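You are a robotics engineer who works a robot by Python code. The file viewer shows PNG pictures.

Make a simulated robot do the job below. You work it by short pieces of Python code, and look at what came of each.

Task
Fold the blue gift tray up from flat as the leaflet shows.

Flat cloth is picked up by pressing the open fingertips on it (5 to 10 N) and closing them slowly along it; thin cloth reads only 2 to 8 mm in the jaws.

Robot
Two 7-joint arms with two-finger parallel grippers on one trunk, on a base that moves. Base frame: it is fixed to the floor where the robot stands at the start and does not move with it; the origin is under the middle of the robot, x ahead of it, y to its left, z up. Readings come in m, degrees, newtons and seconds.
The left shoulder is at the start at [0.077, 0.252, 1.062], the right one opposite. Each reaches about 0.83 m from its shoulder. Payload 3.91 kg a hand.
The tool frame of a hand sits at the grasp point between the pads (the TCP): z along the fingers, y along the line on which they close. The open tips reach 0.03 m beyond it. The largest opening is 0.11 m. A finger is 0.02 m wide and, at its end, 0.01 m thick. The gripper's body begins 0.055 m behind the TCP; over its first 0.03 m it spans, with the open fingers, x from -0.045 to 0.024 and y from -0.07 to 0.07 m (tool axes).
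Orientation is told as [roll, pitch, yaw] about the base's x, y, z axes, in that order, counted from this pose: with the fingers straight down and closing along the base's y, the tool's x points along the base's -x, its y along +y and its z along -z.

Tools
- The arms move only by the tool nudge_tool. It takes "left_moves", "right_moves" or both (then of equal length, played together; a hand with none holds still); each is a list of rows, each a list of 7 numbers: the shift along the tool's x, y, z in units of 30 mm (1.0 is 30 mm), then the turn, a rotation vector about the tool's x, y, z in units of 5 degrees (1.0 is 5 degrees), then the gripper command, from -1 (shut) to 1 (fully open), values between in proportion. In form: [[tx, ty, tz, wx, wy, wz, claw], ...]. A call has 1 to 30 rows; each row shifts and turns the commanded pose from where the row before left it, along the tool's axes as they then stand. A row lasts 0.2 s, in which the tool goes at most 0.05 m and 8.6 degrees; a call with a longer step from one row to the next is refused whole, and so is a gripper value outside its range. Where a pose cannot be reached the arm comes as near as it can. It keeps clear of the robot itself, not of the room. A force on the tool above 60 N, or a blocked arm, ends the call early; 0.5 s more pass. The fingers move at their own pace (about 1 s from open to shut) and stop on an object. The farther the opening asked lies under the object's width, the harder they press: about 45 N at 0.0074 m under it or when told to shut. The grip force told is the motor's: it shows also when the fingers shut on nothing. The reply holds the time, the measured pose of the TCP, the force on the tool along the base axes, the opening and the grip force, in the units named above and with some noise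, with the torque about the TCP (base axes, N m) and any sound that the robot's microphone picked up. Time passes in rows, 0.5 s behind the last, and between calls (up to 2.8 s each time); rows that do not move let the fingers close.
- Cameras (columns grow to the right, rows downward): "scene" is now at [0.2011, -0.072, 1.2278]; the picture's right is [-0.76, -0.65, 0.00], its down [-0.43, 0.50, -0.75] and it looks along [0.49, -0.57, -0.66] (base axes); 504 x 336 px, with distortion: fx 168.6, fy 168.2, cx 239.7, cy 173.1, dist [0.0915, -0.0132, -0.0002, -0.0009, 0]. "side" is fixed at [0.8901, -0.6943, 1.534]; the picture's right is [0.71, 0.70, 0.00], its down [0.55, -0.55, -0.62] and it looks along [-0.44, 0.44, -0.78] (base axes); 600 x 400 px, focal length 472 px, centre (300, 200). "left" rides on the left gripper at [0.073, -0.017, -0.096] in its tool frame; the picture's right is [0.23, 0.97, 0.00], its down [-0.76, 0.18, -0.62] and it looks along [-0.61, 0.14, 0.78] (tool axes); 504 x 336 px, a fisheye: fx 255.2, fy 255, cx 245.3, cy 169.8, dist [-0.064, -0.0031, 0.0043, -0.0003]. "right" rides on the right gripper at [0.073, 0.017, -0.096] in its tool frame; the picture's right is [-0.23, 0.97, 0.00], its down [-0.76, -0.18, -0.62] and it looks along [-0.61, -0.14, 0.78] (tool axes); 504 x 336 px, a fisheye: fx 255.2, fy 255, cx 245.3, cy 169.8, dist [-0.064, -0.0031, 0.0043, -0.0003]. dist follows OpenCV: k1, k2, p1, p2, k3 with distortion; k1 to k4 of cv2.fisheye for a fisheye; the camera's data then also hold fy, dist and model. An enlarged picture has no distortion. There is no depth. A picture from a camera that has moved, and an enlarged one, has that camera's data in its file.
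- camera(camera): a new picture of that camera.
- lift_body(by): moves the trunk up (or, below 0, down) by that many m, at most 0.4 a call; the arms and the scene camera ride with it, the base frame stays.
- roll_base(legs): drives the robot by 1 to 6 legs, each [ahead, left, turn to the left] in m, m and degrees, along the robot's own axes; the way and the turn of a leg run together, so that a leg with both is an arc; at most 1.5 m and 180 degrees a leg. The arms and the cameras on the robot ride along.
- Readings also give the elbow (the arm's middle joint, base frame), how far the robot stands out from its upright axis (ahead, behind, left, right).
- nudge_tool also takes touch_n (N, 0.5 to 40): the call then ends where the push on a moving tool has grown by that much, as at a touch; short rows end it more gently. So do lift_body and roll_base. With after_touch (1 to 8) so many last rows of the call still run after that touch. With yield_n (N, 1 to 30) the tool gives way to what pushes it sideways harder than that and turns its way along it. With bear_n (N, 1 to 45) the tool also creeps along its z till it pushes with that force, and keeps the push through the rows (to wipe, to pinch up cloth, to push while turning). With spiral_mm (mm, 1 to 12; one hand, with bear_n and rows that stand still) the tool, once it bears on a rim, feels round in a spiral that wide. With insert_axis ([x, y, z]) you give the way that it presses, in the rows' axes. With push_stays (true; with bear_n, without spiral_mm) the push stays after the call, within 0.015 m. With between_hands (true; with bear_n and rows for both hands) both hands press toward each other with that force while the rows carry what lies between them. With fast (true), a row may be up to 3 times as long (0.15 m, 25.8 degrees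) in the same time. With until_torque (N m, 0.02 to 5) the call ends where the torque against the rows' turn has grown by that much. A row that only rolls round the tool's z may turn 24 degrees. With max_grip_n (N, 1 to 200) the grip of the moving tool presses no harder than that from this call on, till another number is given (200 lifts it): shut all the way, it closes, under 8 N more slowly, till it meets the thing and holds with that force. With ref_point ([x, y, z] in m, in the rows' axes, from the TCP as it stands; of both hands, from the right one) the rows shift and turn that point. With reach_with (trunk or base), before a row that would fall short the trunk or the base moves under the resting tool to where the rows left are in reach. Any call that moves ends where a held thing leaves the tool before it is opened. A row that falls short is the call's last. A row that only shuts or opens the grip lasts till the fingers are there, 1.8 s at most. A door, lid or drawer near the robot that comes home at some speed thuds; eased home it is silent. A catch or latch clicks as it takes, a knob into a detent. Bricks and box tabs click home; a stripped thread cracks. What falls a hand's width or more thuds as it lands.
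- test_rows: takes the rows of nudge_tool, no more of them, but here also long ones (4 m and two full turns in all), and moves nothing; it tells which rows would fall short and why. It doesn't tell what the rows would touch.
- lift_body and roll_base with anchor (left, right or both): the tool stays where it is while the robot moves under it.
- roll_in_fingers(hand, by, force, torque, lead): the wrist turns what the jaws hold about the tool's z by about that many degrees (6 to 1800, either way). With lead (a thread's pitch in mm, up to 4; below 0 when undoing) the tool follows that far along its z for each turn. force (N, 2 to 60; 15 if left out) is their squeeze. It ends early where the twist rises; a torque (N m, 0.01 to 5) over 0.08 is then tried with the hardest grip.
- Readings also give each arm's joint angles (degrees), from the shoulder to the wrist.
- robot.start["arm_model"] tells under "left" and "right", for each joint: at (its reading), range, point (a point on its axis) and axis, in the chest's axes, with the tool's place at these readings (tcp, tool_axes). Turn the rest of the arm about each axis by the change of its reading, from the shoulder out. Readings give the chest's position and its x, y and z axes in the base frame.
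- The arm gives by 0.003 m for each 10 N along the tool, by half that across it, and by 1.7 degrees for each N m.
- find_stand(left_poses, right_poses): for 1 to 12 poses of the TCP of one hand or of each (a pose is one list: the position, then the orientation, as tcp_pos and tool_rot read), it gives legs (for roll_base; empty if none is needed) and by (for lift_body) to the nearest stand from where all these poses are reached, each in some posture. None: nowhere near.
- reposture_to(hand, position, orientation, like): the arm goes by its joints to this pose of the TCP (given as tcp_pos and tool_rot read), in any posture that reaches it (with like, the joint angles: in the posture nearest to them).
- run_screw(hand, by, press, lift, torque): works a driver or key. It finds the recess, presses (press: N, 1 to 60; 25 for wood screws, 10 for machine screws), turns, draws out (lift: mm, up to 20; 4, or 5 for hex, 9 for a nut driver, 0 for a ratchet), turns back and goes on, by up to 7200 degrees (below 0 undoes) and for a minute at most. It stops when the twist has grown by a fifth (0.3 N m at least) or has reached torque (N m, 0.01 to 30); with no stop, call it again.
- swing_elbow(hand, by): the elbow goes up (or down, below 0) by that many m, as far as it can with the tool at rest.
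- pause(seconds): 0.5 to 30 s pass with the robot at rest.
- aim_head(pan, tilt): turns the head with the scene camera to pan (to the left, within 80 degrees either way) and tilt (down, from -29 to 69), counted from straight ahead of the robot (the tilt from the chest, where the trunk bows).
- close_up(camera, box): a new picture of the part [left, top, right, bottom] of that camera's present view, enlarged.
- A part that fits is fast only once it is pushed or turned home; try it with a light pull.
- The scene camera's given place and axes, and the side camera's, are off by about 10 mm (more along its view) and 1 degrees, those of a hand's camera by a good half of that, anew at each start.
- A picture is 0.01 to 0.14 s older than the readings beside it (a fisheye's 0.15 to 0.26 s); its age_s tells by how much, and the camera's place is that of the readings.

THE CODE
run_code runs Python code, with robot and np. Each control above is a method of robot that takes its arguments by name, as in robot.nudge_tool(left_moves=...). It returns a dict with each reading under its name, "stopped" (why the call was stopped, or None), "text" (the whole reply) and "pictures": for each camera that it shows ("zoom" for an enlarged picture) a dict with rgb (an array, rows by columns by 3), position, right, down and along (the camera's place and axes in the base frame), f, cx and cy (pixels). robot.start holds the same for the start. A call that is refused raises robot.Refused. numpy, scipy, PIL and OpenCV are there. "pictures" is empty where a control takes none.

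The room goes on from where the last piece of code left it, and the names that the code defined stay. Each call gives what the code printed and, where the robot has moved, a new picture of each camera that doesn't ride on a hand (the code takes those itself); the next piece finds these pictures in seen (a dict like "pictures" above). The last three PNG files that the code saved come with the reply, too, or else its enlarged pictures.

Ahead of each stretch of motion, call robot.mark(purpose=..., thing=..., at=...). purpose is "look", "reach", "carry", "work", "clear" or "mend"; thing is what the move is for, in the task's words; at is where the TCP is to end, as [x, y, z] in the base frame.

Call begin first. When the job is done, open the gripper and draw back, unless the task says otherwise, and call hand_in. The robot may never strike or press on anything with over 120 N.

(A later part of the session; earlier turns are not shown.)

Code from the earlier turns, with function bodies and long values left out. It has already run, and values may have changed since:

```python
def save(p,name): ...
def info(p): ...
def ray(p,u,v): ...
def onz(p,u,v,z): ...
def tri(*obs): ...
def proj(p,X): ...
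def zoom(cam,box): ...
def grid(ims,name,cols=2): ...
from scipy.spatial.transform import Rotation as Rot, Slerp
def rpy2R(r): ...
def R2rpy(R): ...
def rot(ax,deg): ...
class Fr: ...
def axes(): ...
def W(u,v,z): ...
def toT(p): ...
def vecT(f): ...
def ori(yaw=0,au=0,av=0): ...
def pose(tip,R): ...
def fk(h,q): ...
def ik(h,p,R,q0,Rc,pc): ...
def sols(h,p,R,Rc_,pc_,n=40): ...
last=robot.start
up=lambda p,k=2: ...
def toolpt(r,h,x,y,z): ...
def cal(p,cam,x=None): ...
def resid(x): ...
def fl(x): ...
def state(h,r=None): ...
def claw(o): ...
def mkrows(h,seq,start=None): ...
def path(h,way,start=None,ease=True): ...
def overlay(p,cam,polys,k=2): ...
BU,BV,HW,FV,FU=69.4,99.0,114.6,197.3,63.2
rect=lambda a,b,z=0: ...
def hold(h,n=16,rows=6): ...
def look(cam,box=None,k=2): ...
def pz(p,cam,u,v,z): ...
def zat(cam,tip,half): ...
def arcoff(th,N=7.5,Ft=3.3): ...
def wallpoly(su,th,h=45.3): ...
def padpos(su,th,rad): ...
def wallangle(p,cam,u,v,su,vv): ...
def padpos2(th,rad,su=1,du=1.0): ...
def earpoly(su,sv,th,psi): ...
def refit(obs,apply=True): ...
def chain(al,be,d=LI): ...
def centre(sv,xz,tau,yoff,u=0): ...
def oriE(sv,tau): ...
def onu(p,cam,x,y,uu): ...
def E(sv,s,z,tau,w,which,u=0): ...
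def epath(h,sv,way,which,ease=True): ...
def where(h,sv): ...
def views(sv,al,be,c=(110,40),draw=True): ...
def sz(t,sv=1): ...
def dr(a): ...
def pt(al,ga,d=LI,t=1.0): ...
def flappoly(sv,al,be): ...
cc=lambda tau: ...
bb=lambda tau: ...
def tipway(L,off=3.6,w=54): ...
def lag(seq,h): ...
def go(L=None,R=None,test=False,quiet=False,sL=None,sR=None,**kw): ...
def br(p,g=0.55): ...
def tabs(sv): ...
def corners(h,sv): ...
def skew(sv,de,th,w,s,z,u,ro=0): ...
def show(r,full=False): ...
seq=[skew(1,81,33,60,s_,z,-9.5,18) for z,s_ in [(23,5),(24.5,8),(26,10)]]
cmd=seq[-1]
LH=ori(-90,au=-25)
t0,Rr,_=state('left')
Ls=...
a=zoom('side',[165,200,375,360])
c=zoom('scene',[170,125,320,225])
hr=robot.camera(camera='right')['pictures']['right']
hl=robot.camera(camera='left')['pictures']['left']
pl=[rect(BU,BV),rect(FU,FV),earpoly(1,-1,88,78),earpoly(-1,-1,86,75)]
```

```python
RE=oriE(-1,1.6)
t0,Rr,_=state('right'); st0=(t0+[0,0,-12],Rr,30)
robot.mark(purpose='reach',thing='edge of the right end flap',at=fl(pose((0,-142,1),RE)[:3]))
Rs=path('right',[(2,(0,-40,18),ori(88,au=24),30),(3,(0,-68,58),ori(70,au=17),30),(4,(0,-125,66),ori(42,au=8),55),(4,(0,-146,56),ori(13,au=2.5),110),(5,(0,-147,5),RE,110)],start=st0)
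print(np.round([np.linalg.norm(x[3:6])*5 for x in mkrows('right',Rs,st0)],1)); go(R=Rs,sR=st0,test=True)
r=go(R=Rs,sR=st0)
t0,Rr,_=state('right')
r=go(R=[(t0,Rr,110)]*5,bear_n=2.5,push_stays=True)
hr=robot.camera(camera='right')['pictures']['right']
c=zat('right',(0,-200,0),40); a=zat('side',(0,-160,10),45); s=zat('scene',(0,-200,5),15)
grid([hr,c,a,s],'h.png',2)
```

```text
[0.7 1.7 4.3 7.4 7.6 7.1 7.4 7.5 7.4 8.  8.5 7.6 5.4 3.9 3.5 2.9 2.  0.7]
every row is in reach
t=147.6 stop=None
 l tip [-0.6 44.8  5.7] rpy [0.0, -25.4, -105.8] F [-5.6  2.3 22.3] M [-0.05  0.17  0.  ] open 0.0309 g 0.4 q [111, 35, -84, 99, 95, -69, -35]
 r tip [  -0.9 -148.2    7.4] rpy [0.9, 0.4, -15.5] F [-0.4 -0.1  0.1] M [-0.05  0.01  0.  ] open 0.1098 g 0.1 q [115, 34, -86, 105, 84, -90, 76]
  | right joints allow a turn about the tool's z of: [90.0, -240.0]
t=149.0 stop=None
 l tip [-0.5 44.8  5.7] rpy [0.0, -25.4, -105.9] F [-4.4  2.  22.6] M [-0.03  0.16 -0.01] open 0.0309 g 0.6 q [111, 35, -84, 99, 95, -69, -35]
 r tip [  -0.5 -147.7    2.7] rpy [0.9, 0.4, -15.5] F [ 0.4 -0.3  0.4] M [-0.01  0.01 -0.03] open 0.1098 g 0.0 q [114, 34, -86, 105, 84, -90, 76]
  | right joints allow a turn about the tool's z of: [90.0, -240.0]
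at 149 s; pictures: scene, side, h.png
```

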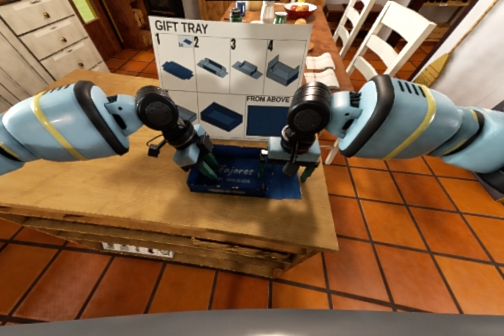

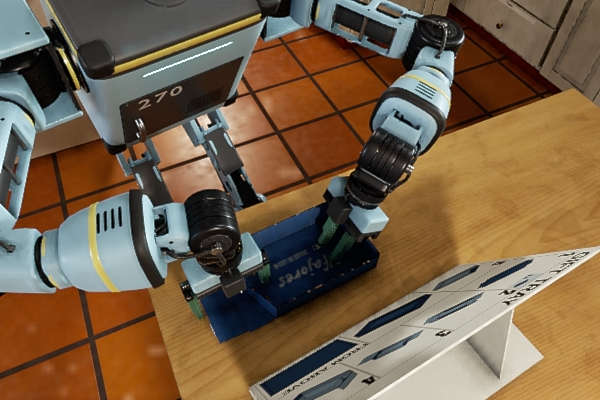

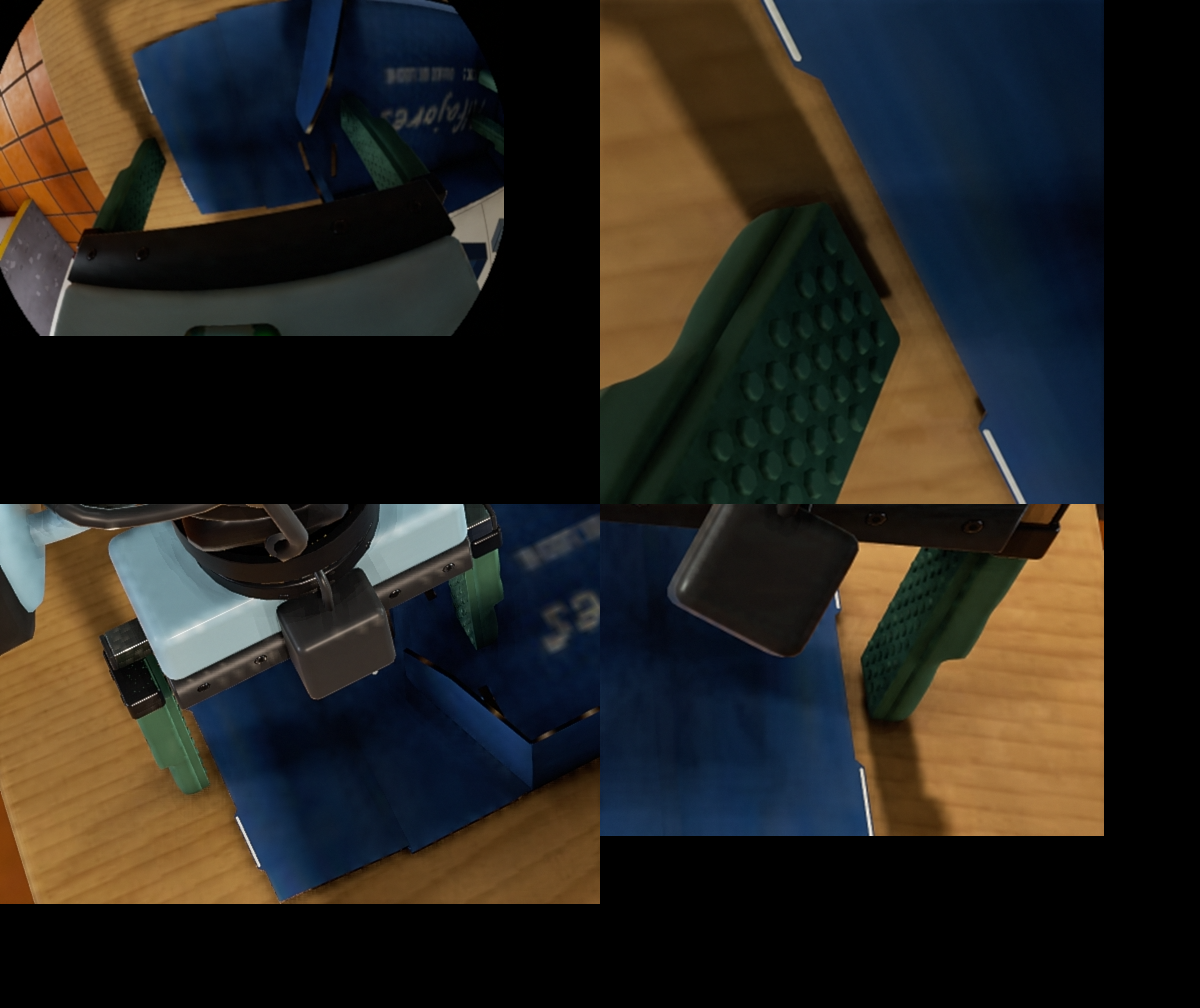

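```python
t0,Rr,_=state('right'); eu,ev=axes()
pa,pb=pz(c,'right',228,204,1.5),pz(c,'right',300,340,1.5); ea,eb=pz(c,'right',278,204,0.8),pz(c,'right',348,340,0.8)
gap=(ea[1]+eb[1]-pa[1]-pb[1])/2; vc=t0[1]+gap; print(pa,pb,ea,eb,'gap',gap,'contact at',vc)
R2=rot(eu,0.6)@rot(ev,-0.4)@Rr
r=go(R=[(t0+[0,0.8,-0.8],R2,110)]+[(t0+[0,1.5,-1.2],R2,110)]*3,bear_n=3.0,push_stays=True)
t0,Rr,_=state('right')
r=go(R=path('right',[(4,(t0[0],vc+3.5,t0[2]-0.5),None,None),(1,None,None,None)]))
a0=zat('right',(0,-198,0),25); s0=zat('scene',(0,-198,3),8)
grid([a0,s0],'h.png',2)
```

```text
[  -9.255  -201.2749    1.5   ] [   9.5166 -201.2935    1.5   ] [  -7.6299 -196.3975    0.8   ] [  11.3127 -196.2336    0.8   ] gap 4.96863622395837 contact at -142.78068114767945
t=149.9 stop=None
 l tip [-0.5 44.6  5.8] rpy [0.0, -25.5, -105.9] F [-4.9  3.  24.5] M [-0.04  0.14 -0.03] open 0.0309 g 0.3 q [111, 35, -84, 99, 95, -69, -35]
 r tip [  -0.6 -144.5    1.2] rpy [1.0, -0.2, -15.5] F [-0.1 -0.1  2.4] M [-0.14 -0.04  0.05] open 0.1098 g 0.0 q [114, 34, -86, 105, 83, -90, 77]
  | right joints allow a turn about the tool's z of: [90.0, -240.0]
t=151.0 stop=None
 l tip [-0.4 44.7  5.7] rpy [0.1, -25.4, -105.9] F [-4.   3.3 22.5] M [-0.01  0.17 -0.01] open 0.0309 g 0.4 q [111, 35, -84, 99, 95, -69, -35]
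 r tip [  -1.2 -142.7    1. ] rpy [0.9, -0.1, -15.6] F [-1.5 -4.3  2.8] M [-0.23  0.07 -0.06] open 0.1098 g 0.5 q [114, 33, -86, 105, 83, -90, 77]
  | right joints allow a turn about the tool's z of: [90.0, -250.0]
at 151 s; pictures: scene, side, h.png
```

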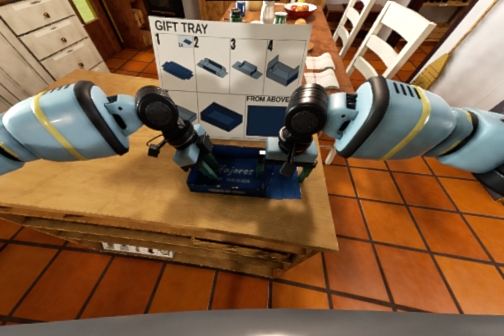

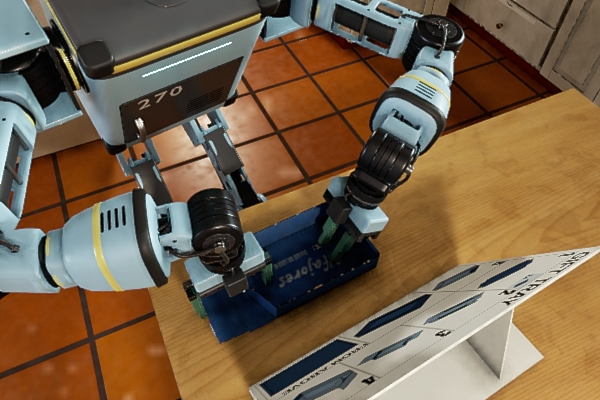

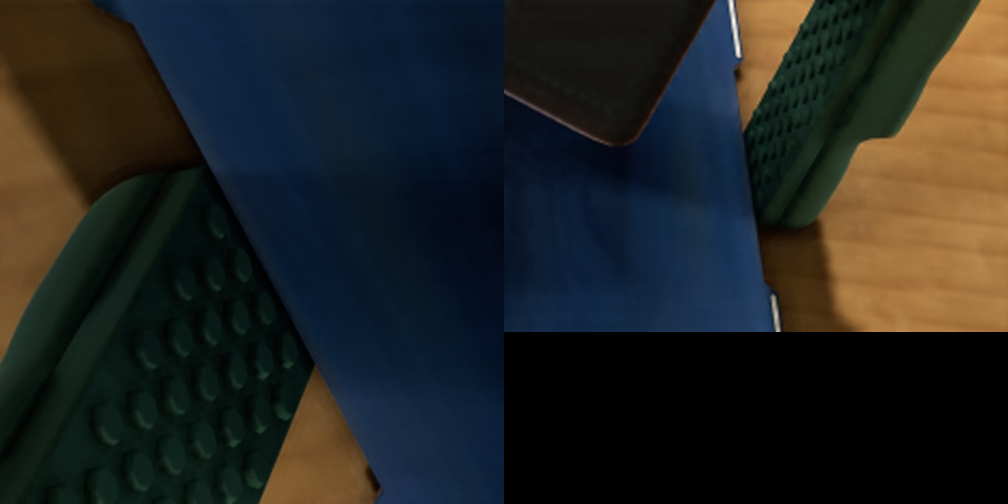

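```python
robot.mark(purpose='work',thing='raise the right end wall',at=fl(pose((0,-140,14),RE)[:3]))
t1,Rr,_=state('right')
seq=[(t1+[0,1.0,-0.7],Rr,110)]+[(t1+[0,1.3+max(z,0)**2/140,z+1.0],Rr,110) for z in (2,7,14)]
r=go(R=seq)
hr=robot.camera(camera='right')['pictures']['right']
c=zat('right',(0,-195,14),25); a=zat('side',(30,-170,10),30); s=zat('scene',(-20,-180,10),20)
grid([hr,c,a,s],'h.png',2)
```

```text
t=152.2 stop=None
 l tip [-0.4 44.7  5.7] rpy [0.1, -25.3, -105.9] F [-5.   2.9 21.4] M [0.05 0.17 0.  ] open 0.0309 g 0.5 q [111, 35, -84, 99, 95, -69, -35]
 r tip [   0.1 -140.5   13.7] rpy [0.8, -0.1, -15.7] F [-1.8 -6.7  0.1] M [-0.24  0.02 -0.06] open 0.1098 g 0.4 q [115, 33, -86, 105, 84, -91, 77]
  | right joints allow a turn about the tool's z of: [90.0, -250.0]
at 152 s; pictures: scene, side, h.png
```

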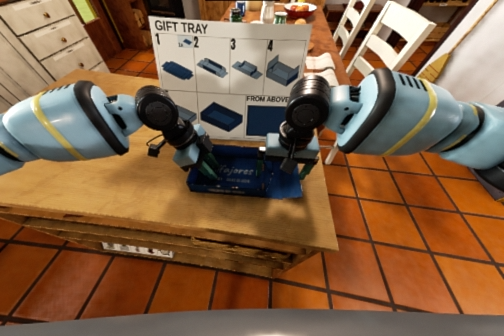

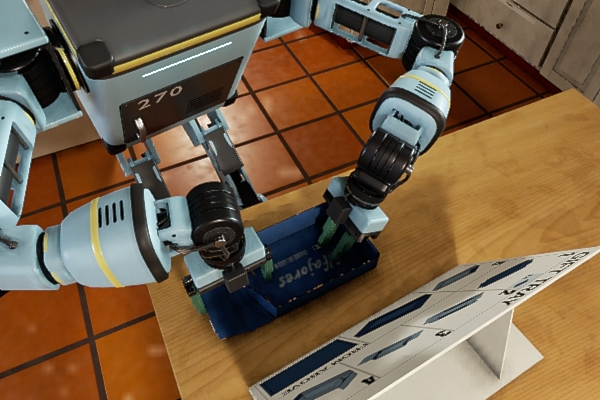

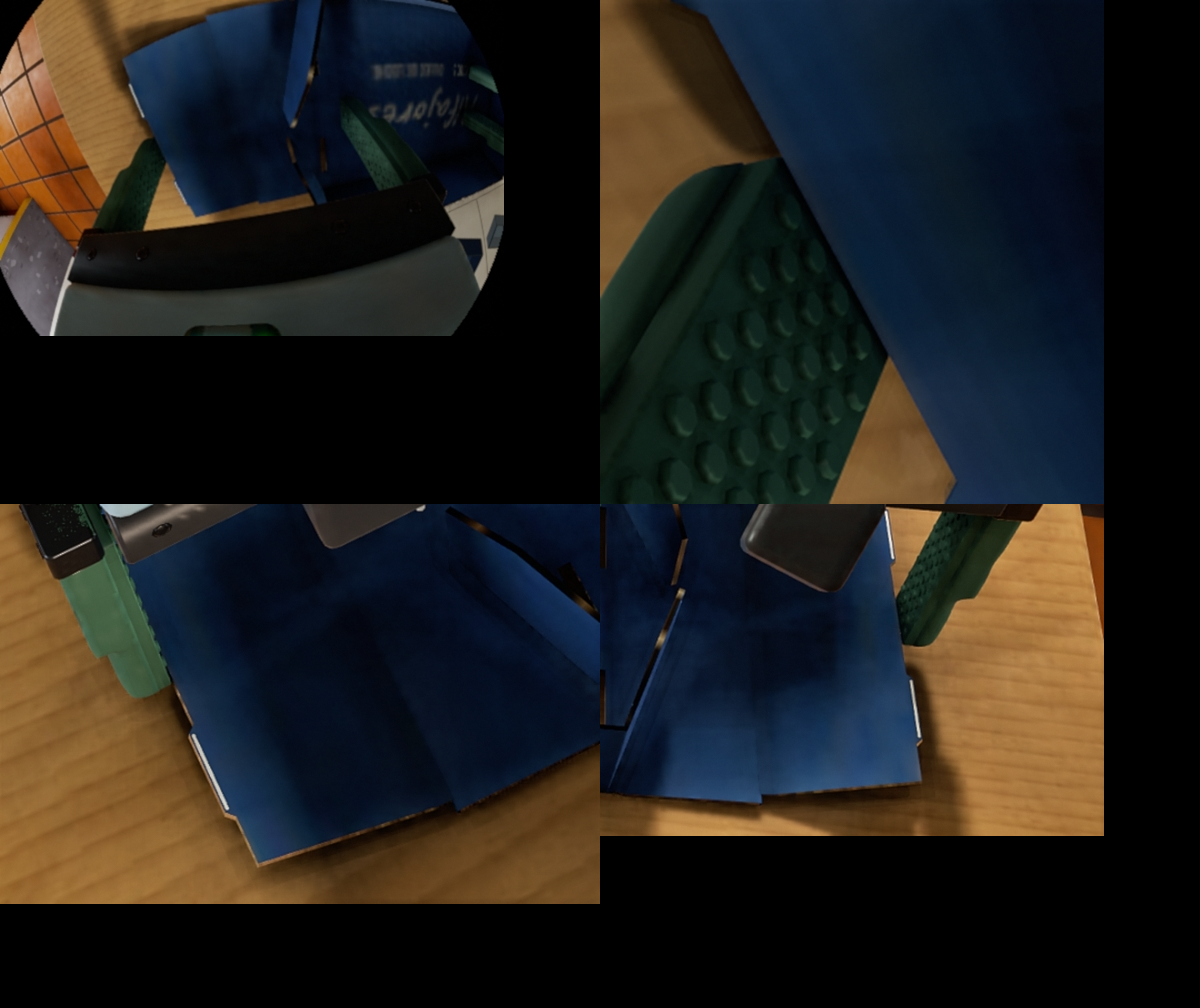

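```python
def chain2(al,be,d=49.1):
    a=np.radians(al); g=np.radians(al+be); return np.array([49.2*np.cos(a)+d*np.cos(g),49.2*np.sin(a)+d*np.sin(g)])
t1,Rr,_=state('right'); tau0=0.8
now=np.array([-t1[1]+55-BV,t1[2]-55*np.sin(np.radians(tau0))]); off=now-chain2(2,11); print(now,off)
dR=Rr@oriE(-1,tau0).T
plan=[(4,17,0.8),(6.5,23,1),(8.5,29,2),(10.5,34,5),(12.5,38,11),(14.5,41,18),(17,44,25),(20,46,31),(24,47,35)]
seq=[(centre(-1,chain2(al,be)+off*(1-0.08*k),tau,55,u=t1[0]),dR@oriE(-1,tau),110) for k,(al,be,tau) in enumerate(plan)]
robot.mark(purpose='work',thing='raise the right end wall',at=fl(pose(seq[-1][0],seq[-1][1])[:3]))
go(R=seq,test=True); r=go(R=seq); where('right',-1)
V=views(-1,28,43,(125,35))
```

```text
[96.5367 12.9682] [-0.4749  0.206 ]
every row is in reach
t=154.5 stop=None
 l tip [-0.3 44.7  5.7] rpy [0.1, -25.4, -105.9] F [-4.3  3.1 23.3] M [0.02 0.16 0.  ] open 0.0309 g 0.4 q [110, 35, -84, 99, 95, -69, -35]
 r tip [  -0.9 -113.8  100. ] rpy [35.5, -0.2, -15.7] F [ 0.2  0.4 -0.6] M [ 0.    0.02 -0.01] open 0.1098 g 0.0 q [107, 46, -68, 112, 97, -71, 68]
  | right joints allow a turn about the tool's z of: [100.0, -240.0]
outer pad edge (s,z) [-59.5, 68.1] inner [29.9, 131.9] tau 35.5 w 109.8
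at 154 s; pictures: scene, side, h.png
```

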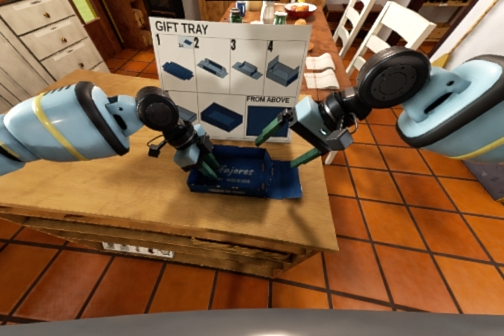

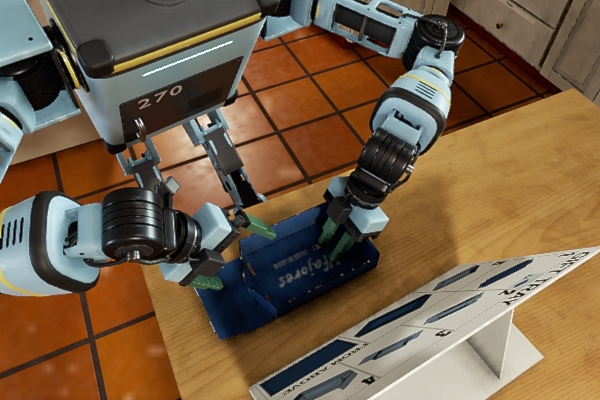

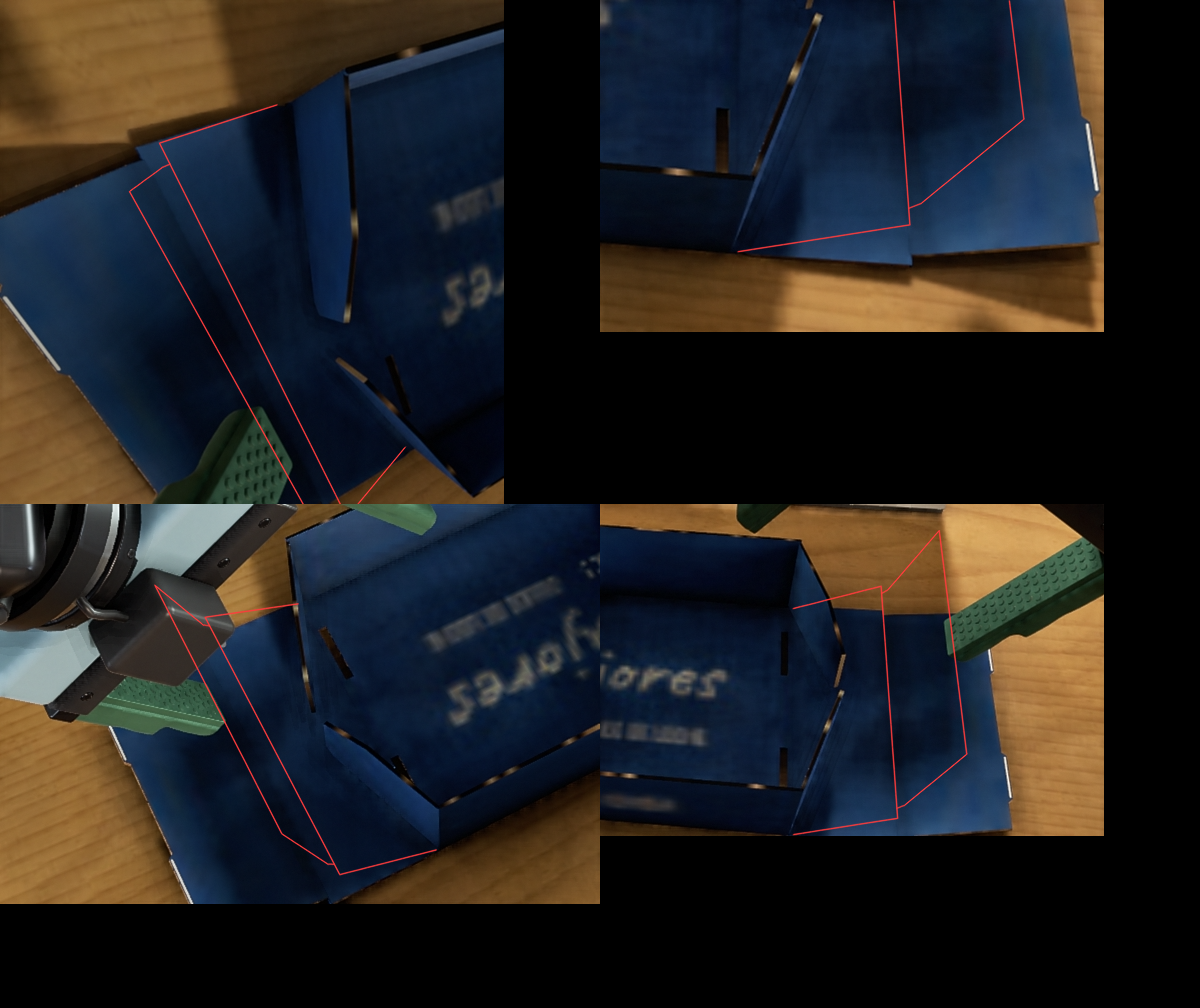

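```python
h2,s2,a,s=V
a2=zat('side',(40,-180,8),25); s3=zat('scene',(-40,-185,10),14)
grid([a2,s3],'h.png',2)
X,e=tri((cal(s2,'scene'),498,240),(cal(s,'scene'),410,324)) if False else (None,None)
print('tip near',sz(onu(s2,'scene',498,240,-63),-1),'B near',sz(onu(s2,'scene',311,263,-68),-1))
for n,(p1,p2) in {'near ear tip top':((240,187),(312,207)),'far ear tip top':((239,181),(326,221))}.items():
    X,e=tri((cal(s,'scene'),*p1),(cal(a,'side'),*p2)); print(n,toT(X),e)
print(wallangle(s2,'scene',153,176,-1,-BV),wallangle(a,'side',440,300,1,-BV))
```

```text
tip near (np.float64(-95.1), np.float64(13.8)) B near (np.float64(-47.4), np.float64(1.5))
near ear tip top [  -2.5229 -119.2121   23.4389] [0.0009, 0.0009]
far ear tip top [   4.0675 -117.9297   19.9498] [0.0007, 0.0007]
(array([-61.9825, -99.    ,  30.7112]), np.float64(103.79444541167283)) (array([ 76.1848, -99.    ,  57.2174]), np.float64(83.1784648327605))
at 154 s; pictures: h.png
```

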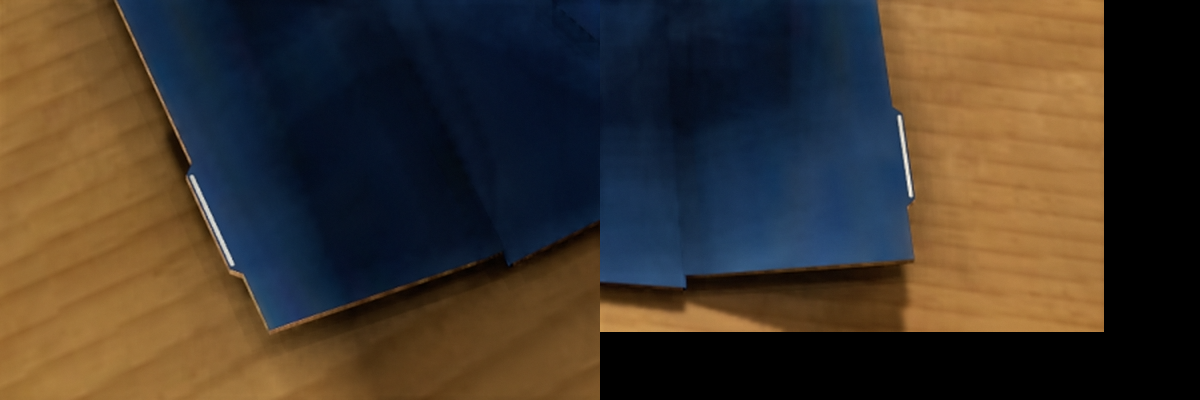

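```python
seq=epath('right',-1,[(3,-97,42,35,110),(3,-104,9,35,110),(2,-99.5,7.5,35,110),(2,-95,16,35,110),(2,-87,23,35,110),(2,-73,23,35,110),(2,-59,19,35,110)],1)
robot.mark(purpose='mend',thing='underside of the right end flap',at=fl(pose(seq[-1][0],seq[-1][1])[:3]))
go(R=seq,test=True); r=go(R=seq); where('right',-1)
V=views(-1,8,52,(130,20))
```

```text
every row is in reach
t=158.2 stop=None
 l tip [-0.2 44.7  5.7] rpy [0.1, -25.4, -105.9] F [-4.1  2.3 23. ] M [-0.    0.16 -0.05] open 0.0309 g 0.5 q [110, 35, -84, 99, 95, -69, -35]
 r tip [  -0.2 -110.4   49.9] rpy [35.1, 0.1, -15.8] F [ 0.7 -1.   0.1] M [-0.01 -0.01 -0.02] open 0.1098 g 0.0 q [103, 46, -72, 110, 93, -66, 65]
  | right joints allow a turn about the tool's z of: [100.0, -230.0]
outer pad edge (s,z) [-56.3, 18.3] inner [33.5, 81.5] tau 35.1 w 109.8
at 158 s; pictures: scene, side, h.png
```

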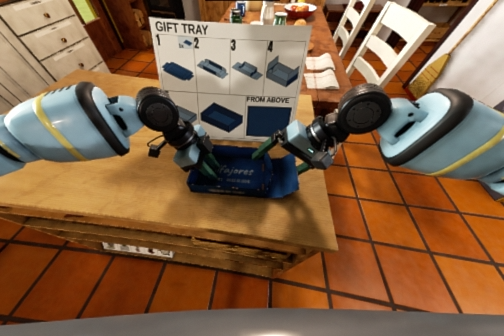

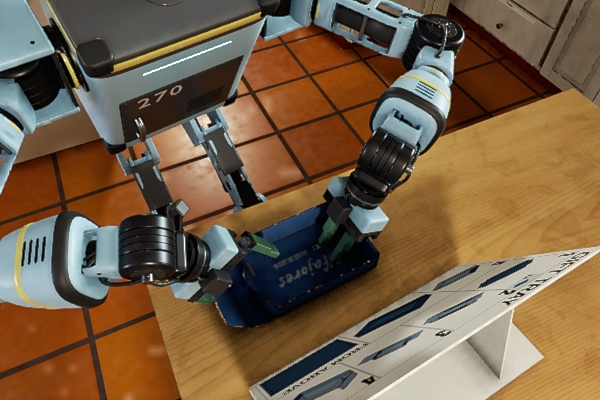

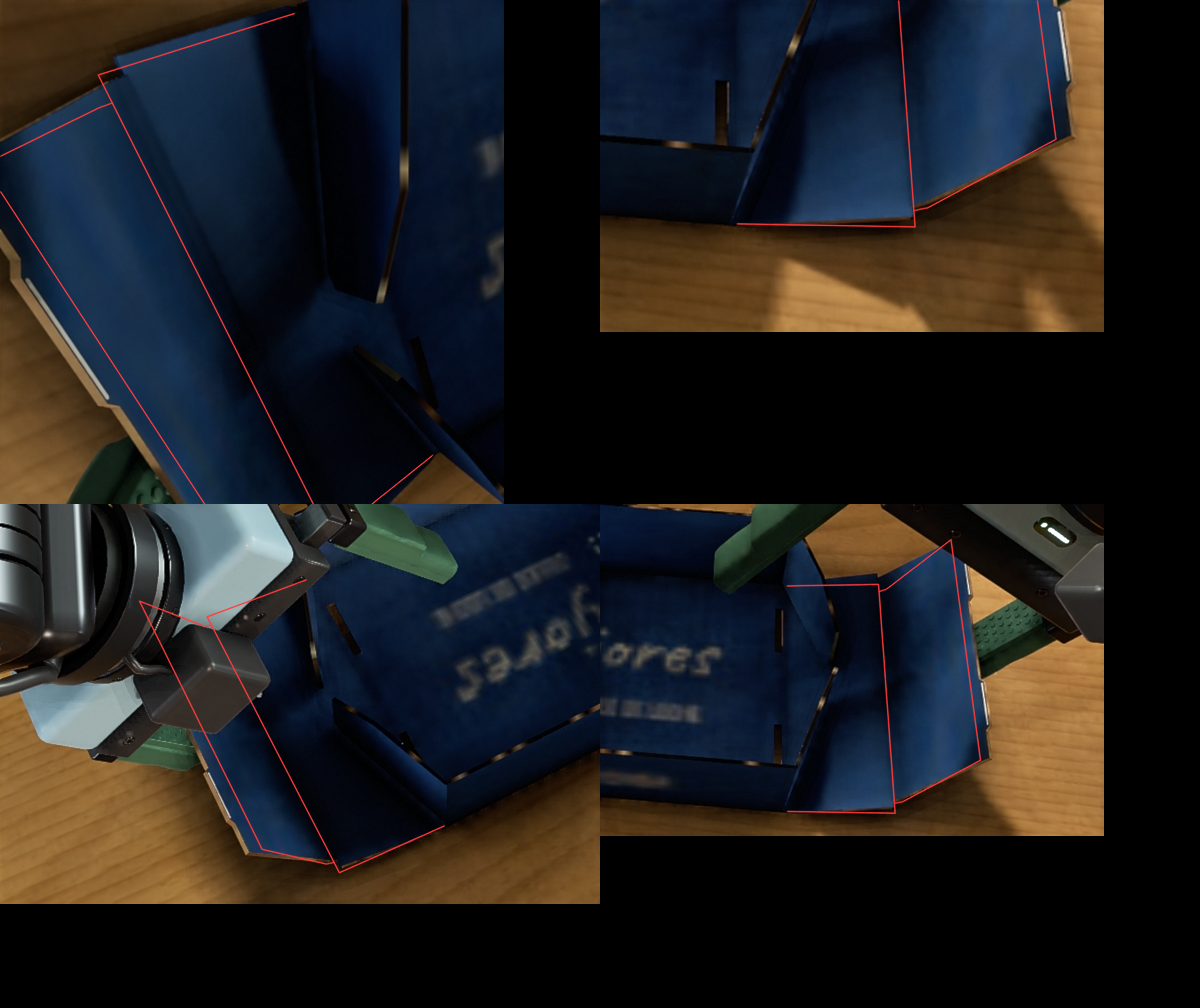

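```python
seq=[E(-1,-rho*np.cos(np.radians(ph)),rho*np.sin(np.radians(ph)),35,110,1) for ph,rho in [(21,59.3),(25,59.3),(30,59.3),(35,59.3),(40,59.3),(45,59.3),(49,59.3)]]
robot.mark(purpose='work',thing='raise the right end wall',at=fl(pose(seq[-1][0],seq[-1][1])[:3]))
r=go(R=seq,touch_n=7); where('right',-1)
V=views(-1,42,25,(120,30))
```

```text
t=159.9 stop=None
 l tip [ 0.9 43.9  4.9] rpy [0.1, -25.4, -105.9] F [-3.4  2.2 22.3] M [0.02 0.17 0.03] open 0.0309 g 0.0 q [110, 35, -84, 99, 94, -69, -35]
 r tip [ -0.2 -95.   76.1] rpy [34.8, -0.1, -15.2] F [ 0.  -1.1 -1.4] M [-0.06  0.    0.01] open 0.1098 g 0.1 q [106, 43, -71, 110, 94, -69, 68]
  | right joints allow a turn about the tool's z of: [100.0, -240.0]
outer pad edge (s,z) [-41.1, 44.8] inner [49.1, 107.4] tau 34.8 w 109.8
at 160 s; pictures: scene, side, h.png
```

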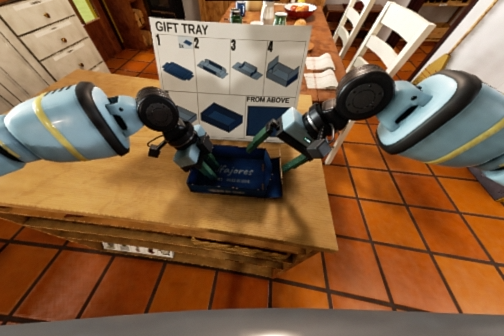

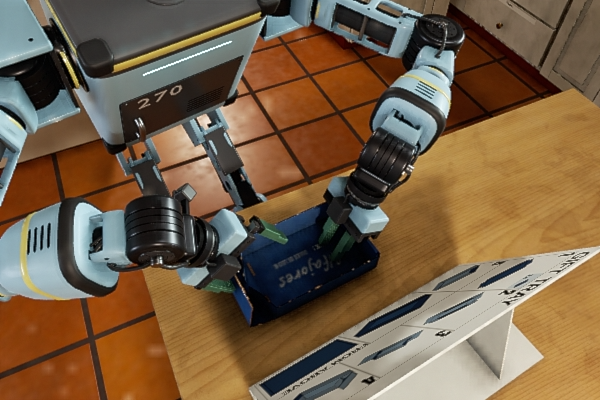

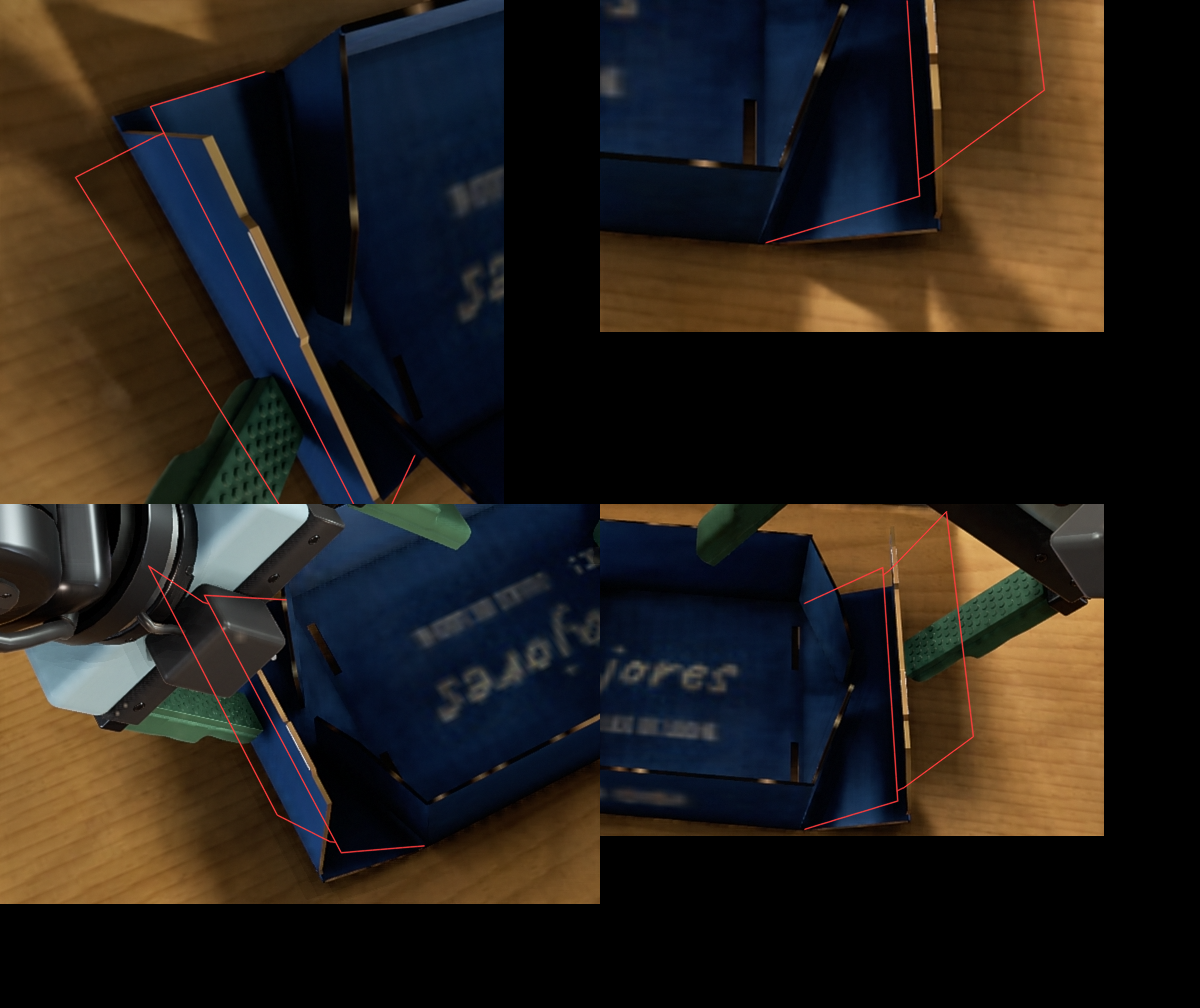

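```python
V=views(-1,18,85,c=(110,30),draw=False)
from PIL import Image
Image.fromarray(robot.camera(camera='side')['pictures']['side']['rgb']).resize((1200,800),Image.LANCZOS).save('s.png')
Image.fromarray(robot.camera(camera='scene')['pictures']['scene']['rgb']).resize((1260,840),Image.LANCZOS).save('t.png')
```

```text
at 160 s; pictures: h.png, s.png, t.png
```

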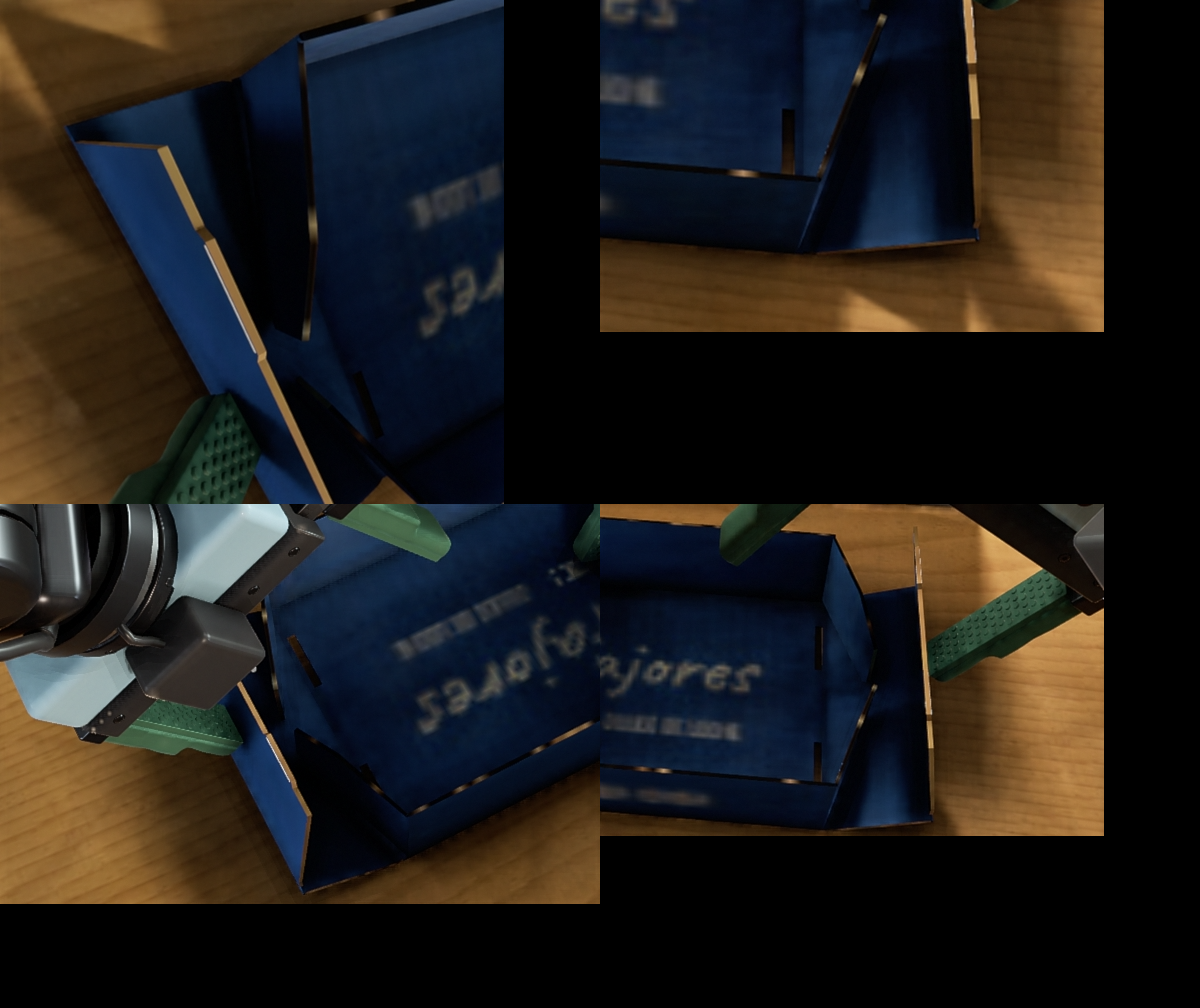

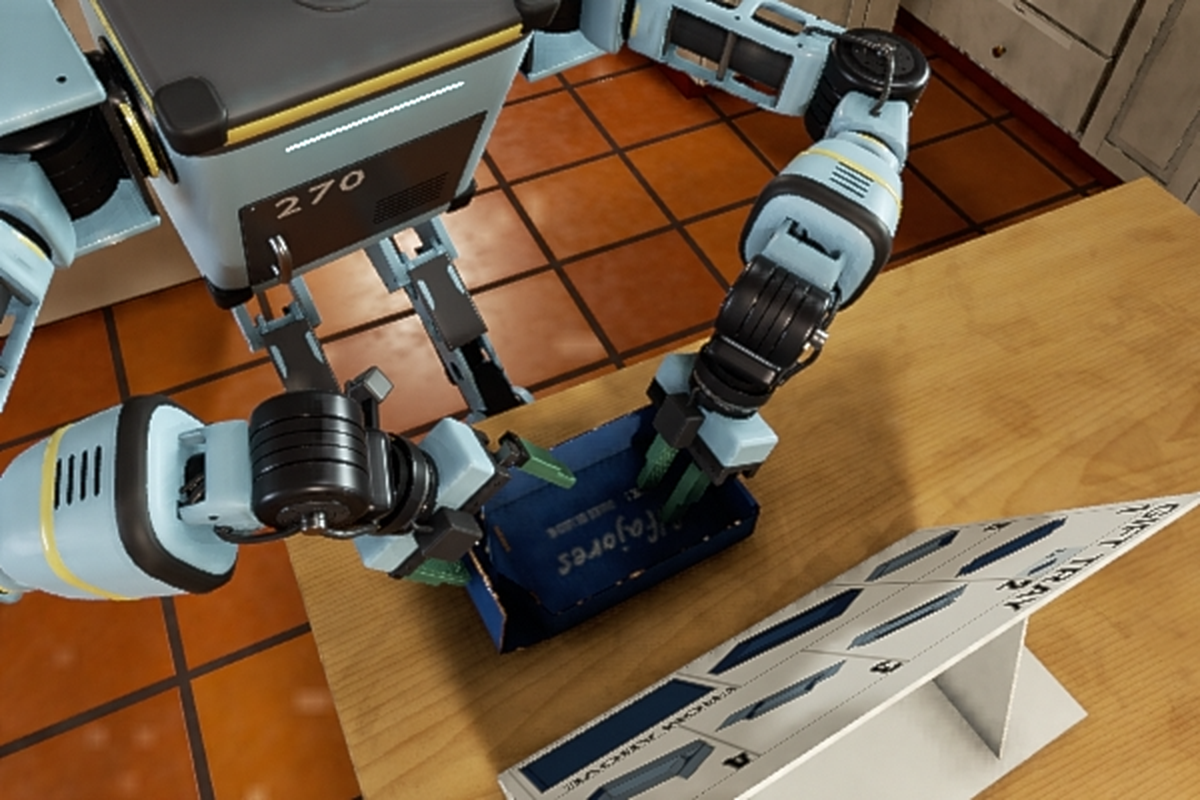

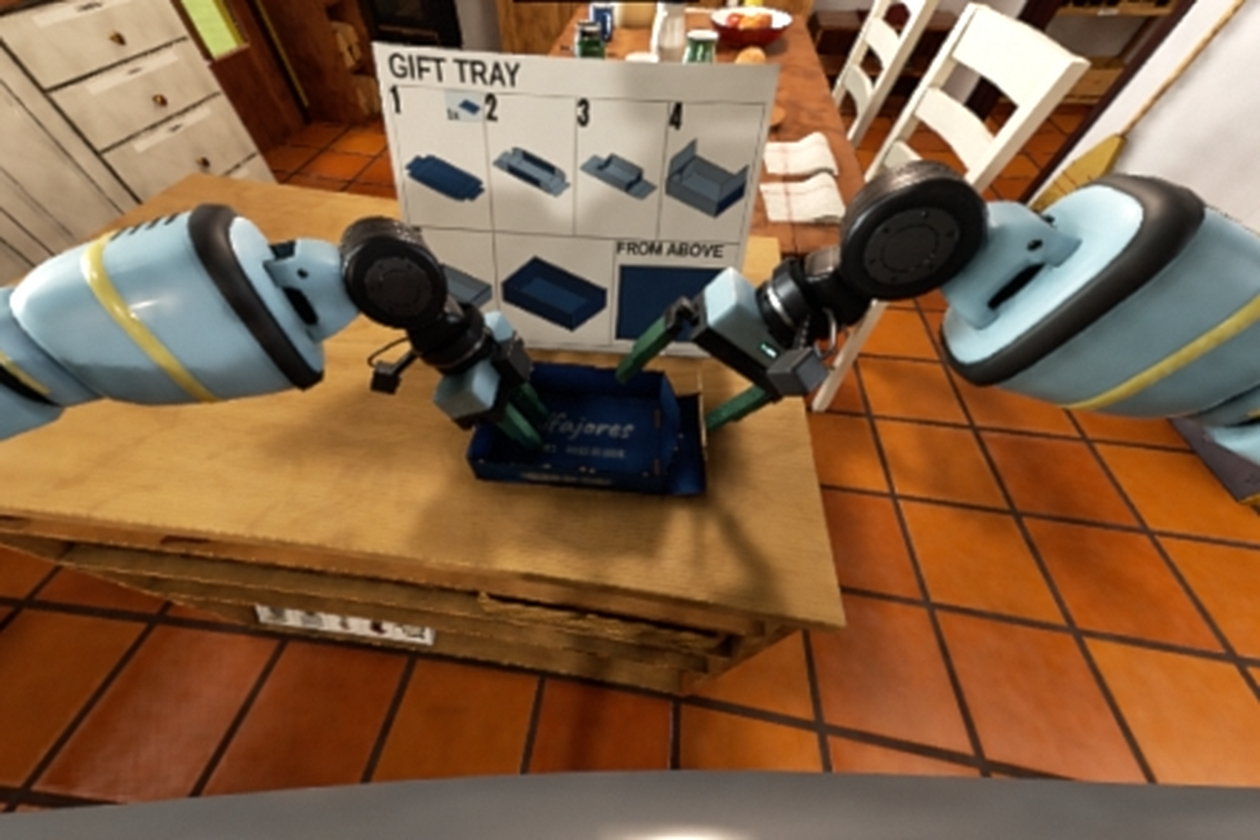

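```python
za=zat('right',(0,-118,20),45); zb=zat('scene',(0,-115,20),12); zc=zat('left',(0,-115,20),40); zd=zat('side',(0,-115,20),20)
grid([br(z) for z in (za,zb,zc,zd)],'h.png',2)
print([z['rgb'].shape for z in (za,zb,zc,zd)])
```

```text
[(504, 504, 3), (332, 504, 3), (504, 504, 3), (400, 600, 3)]
at 160 s; pictures: h.png
```

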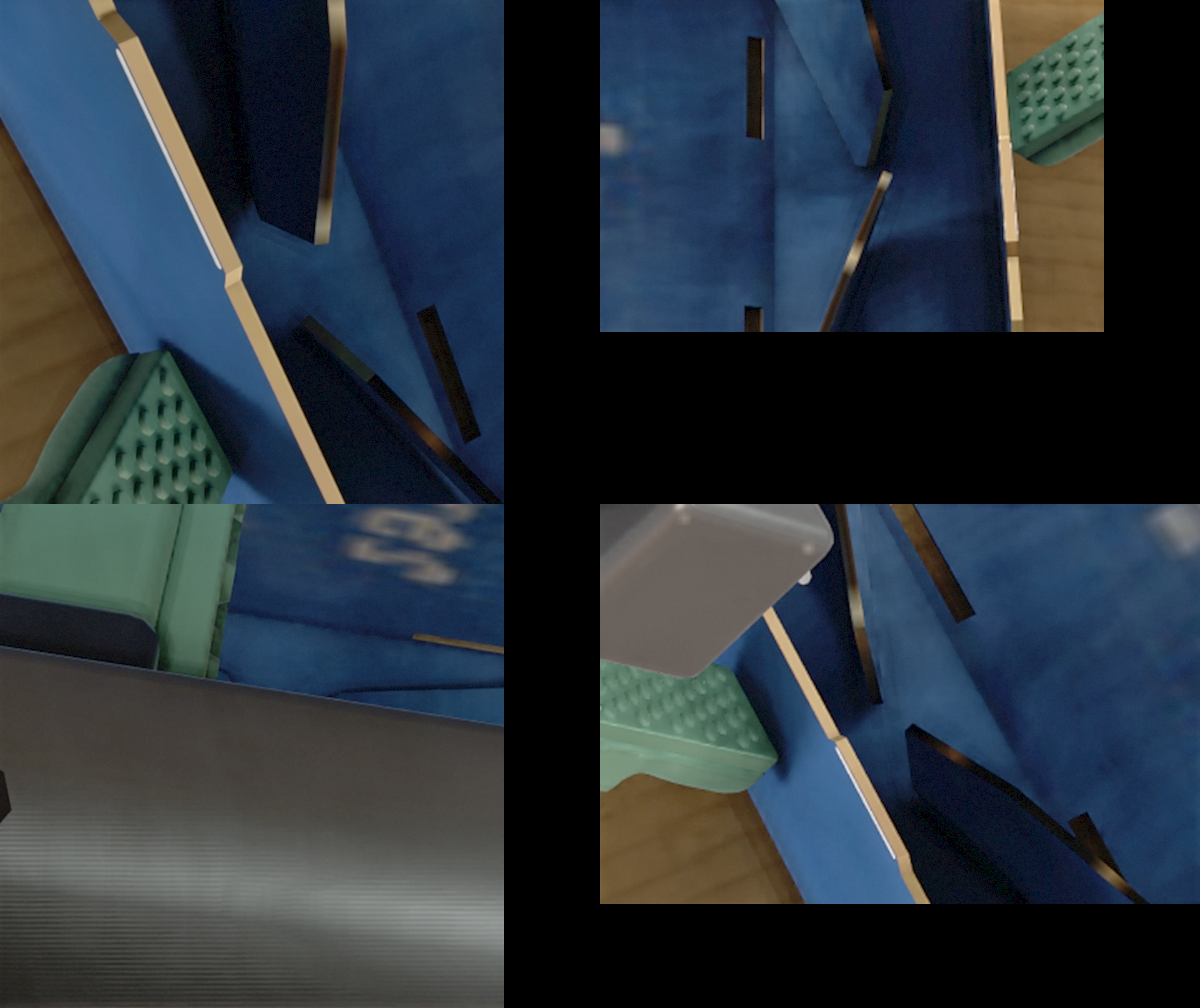

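```python
A,Bc,D=cal(za,'right'),cal(zb,'scene'),cal(zd,'side')
def T3(name,*o):
    X,e=tri(*o); t=toT(X); print(name,'u %.1f s %.1f z %.1f'%(t[0],BV+t[1],t[2]),e)
T3('near tip top',(A,321,243),(Bc,286,173),(D,275,198))
T3('far tip top',(A,372,379),(Bc,286,90),(D,311,221))
T3('far tip bot',(A,307,319),(Bc,268,166))
T3('pad near corner',(A,166,349),(D,127,162),(Bc,413,153))
T3('pad far corner',(A,232,471),(D,177,254))
T3('far slot near end',(A,427,309),(Bc,156,138),(D,178+300,312))
T3('far slot far end',(A,472,438),(Bc,156,38))
T3('near slot far end',(Bc,153,307),(D,366,114))
print('near tip bot', pz(za,'right',258,215,8), pz(za,'right',258,215,6))
for x in (9.7,-9.7):
    t=toT(toolpt(last,'right',x,55,30)); print('FK pad',t[0],BV+t[1],t[2])
    t=toT(toolpt(last,'right',x,-55,30)); print('FK pad',t[0],BV+t[1],t[2])
pl=[earpoly(su,-1,87,72) for su in (1,-1)]+flappoly(-1,18,82)
grid([overlay(br(z),c,pl,1) for z,c in ((za,'right'),(zb,'scene'),(V[1],'scene'),(zd,'side'))],'h.png',2)
```

```text
near tip top u -3.3 s -17.5 z 25.0 [0.0049, 0.0017, 0.0035]
far tip top u 11.2 s -17.8 z 36.1 [0.0017, 0.0011, 0.0012]
far tip bot u 8.9 s -17.1 z 13.4 [0.0015, 0.0015]
pad near corner u -9.1 s -41.1 z 43.6 [0.0006, 0.0009, 0.0007]
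pad far corner u 10.3 s -41.3 z 44.2 [0.0005, 0.0005]
far slot near end u 22.7 s 5.0 z 2.1 [0.0022, 0.0014, 0.0012]
far slot far end u 49.2 s 5.1 z 4.3 [0.0015, 0.0015]
near slot far end u -21.7 s 4.4 z 0.3 [0.0003, 0.0003]
near tip bot [  -5.9115 -114.3609    8.    ] [  -5.2026 -113.8906    6.    ]
FK pad -10.263831433939243 49.07377506826037 107.47095247729865
FK pad -9.473725200785262 -41.249248706530295 44.6925556490988
FK pad 9.135588393905444 49.21993896965414 107.50481184759708
FK pad 9.92569462705944 -41.103084805136604 44.72641501939722
at 160 s; pictures: h.png
```

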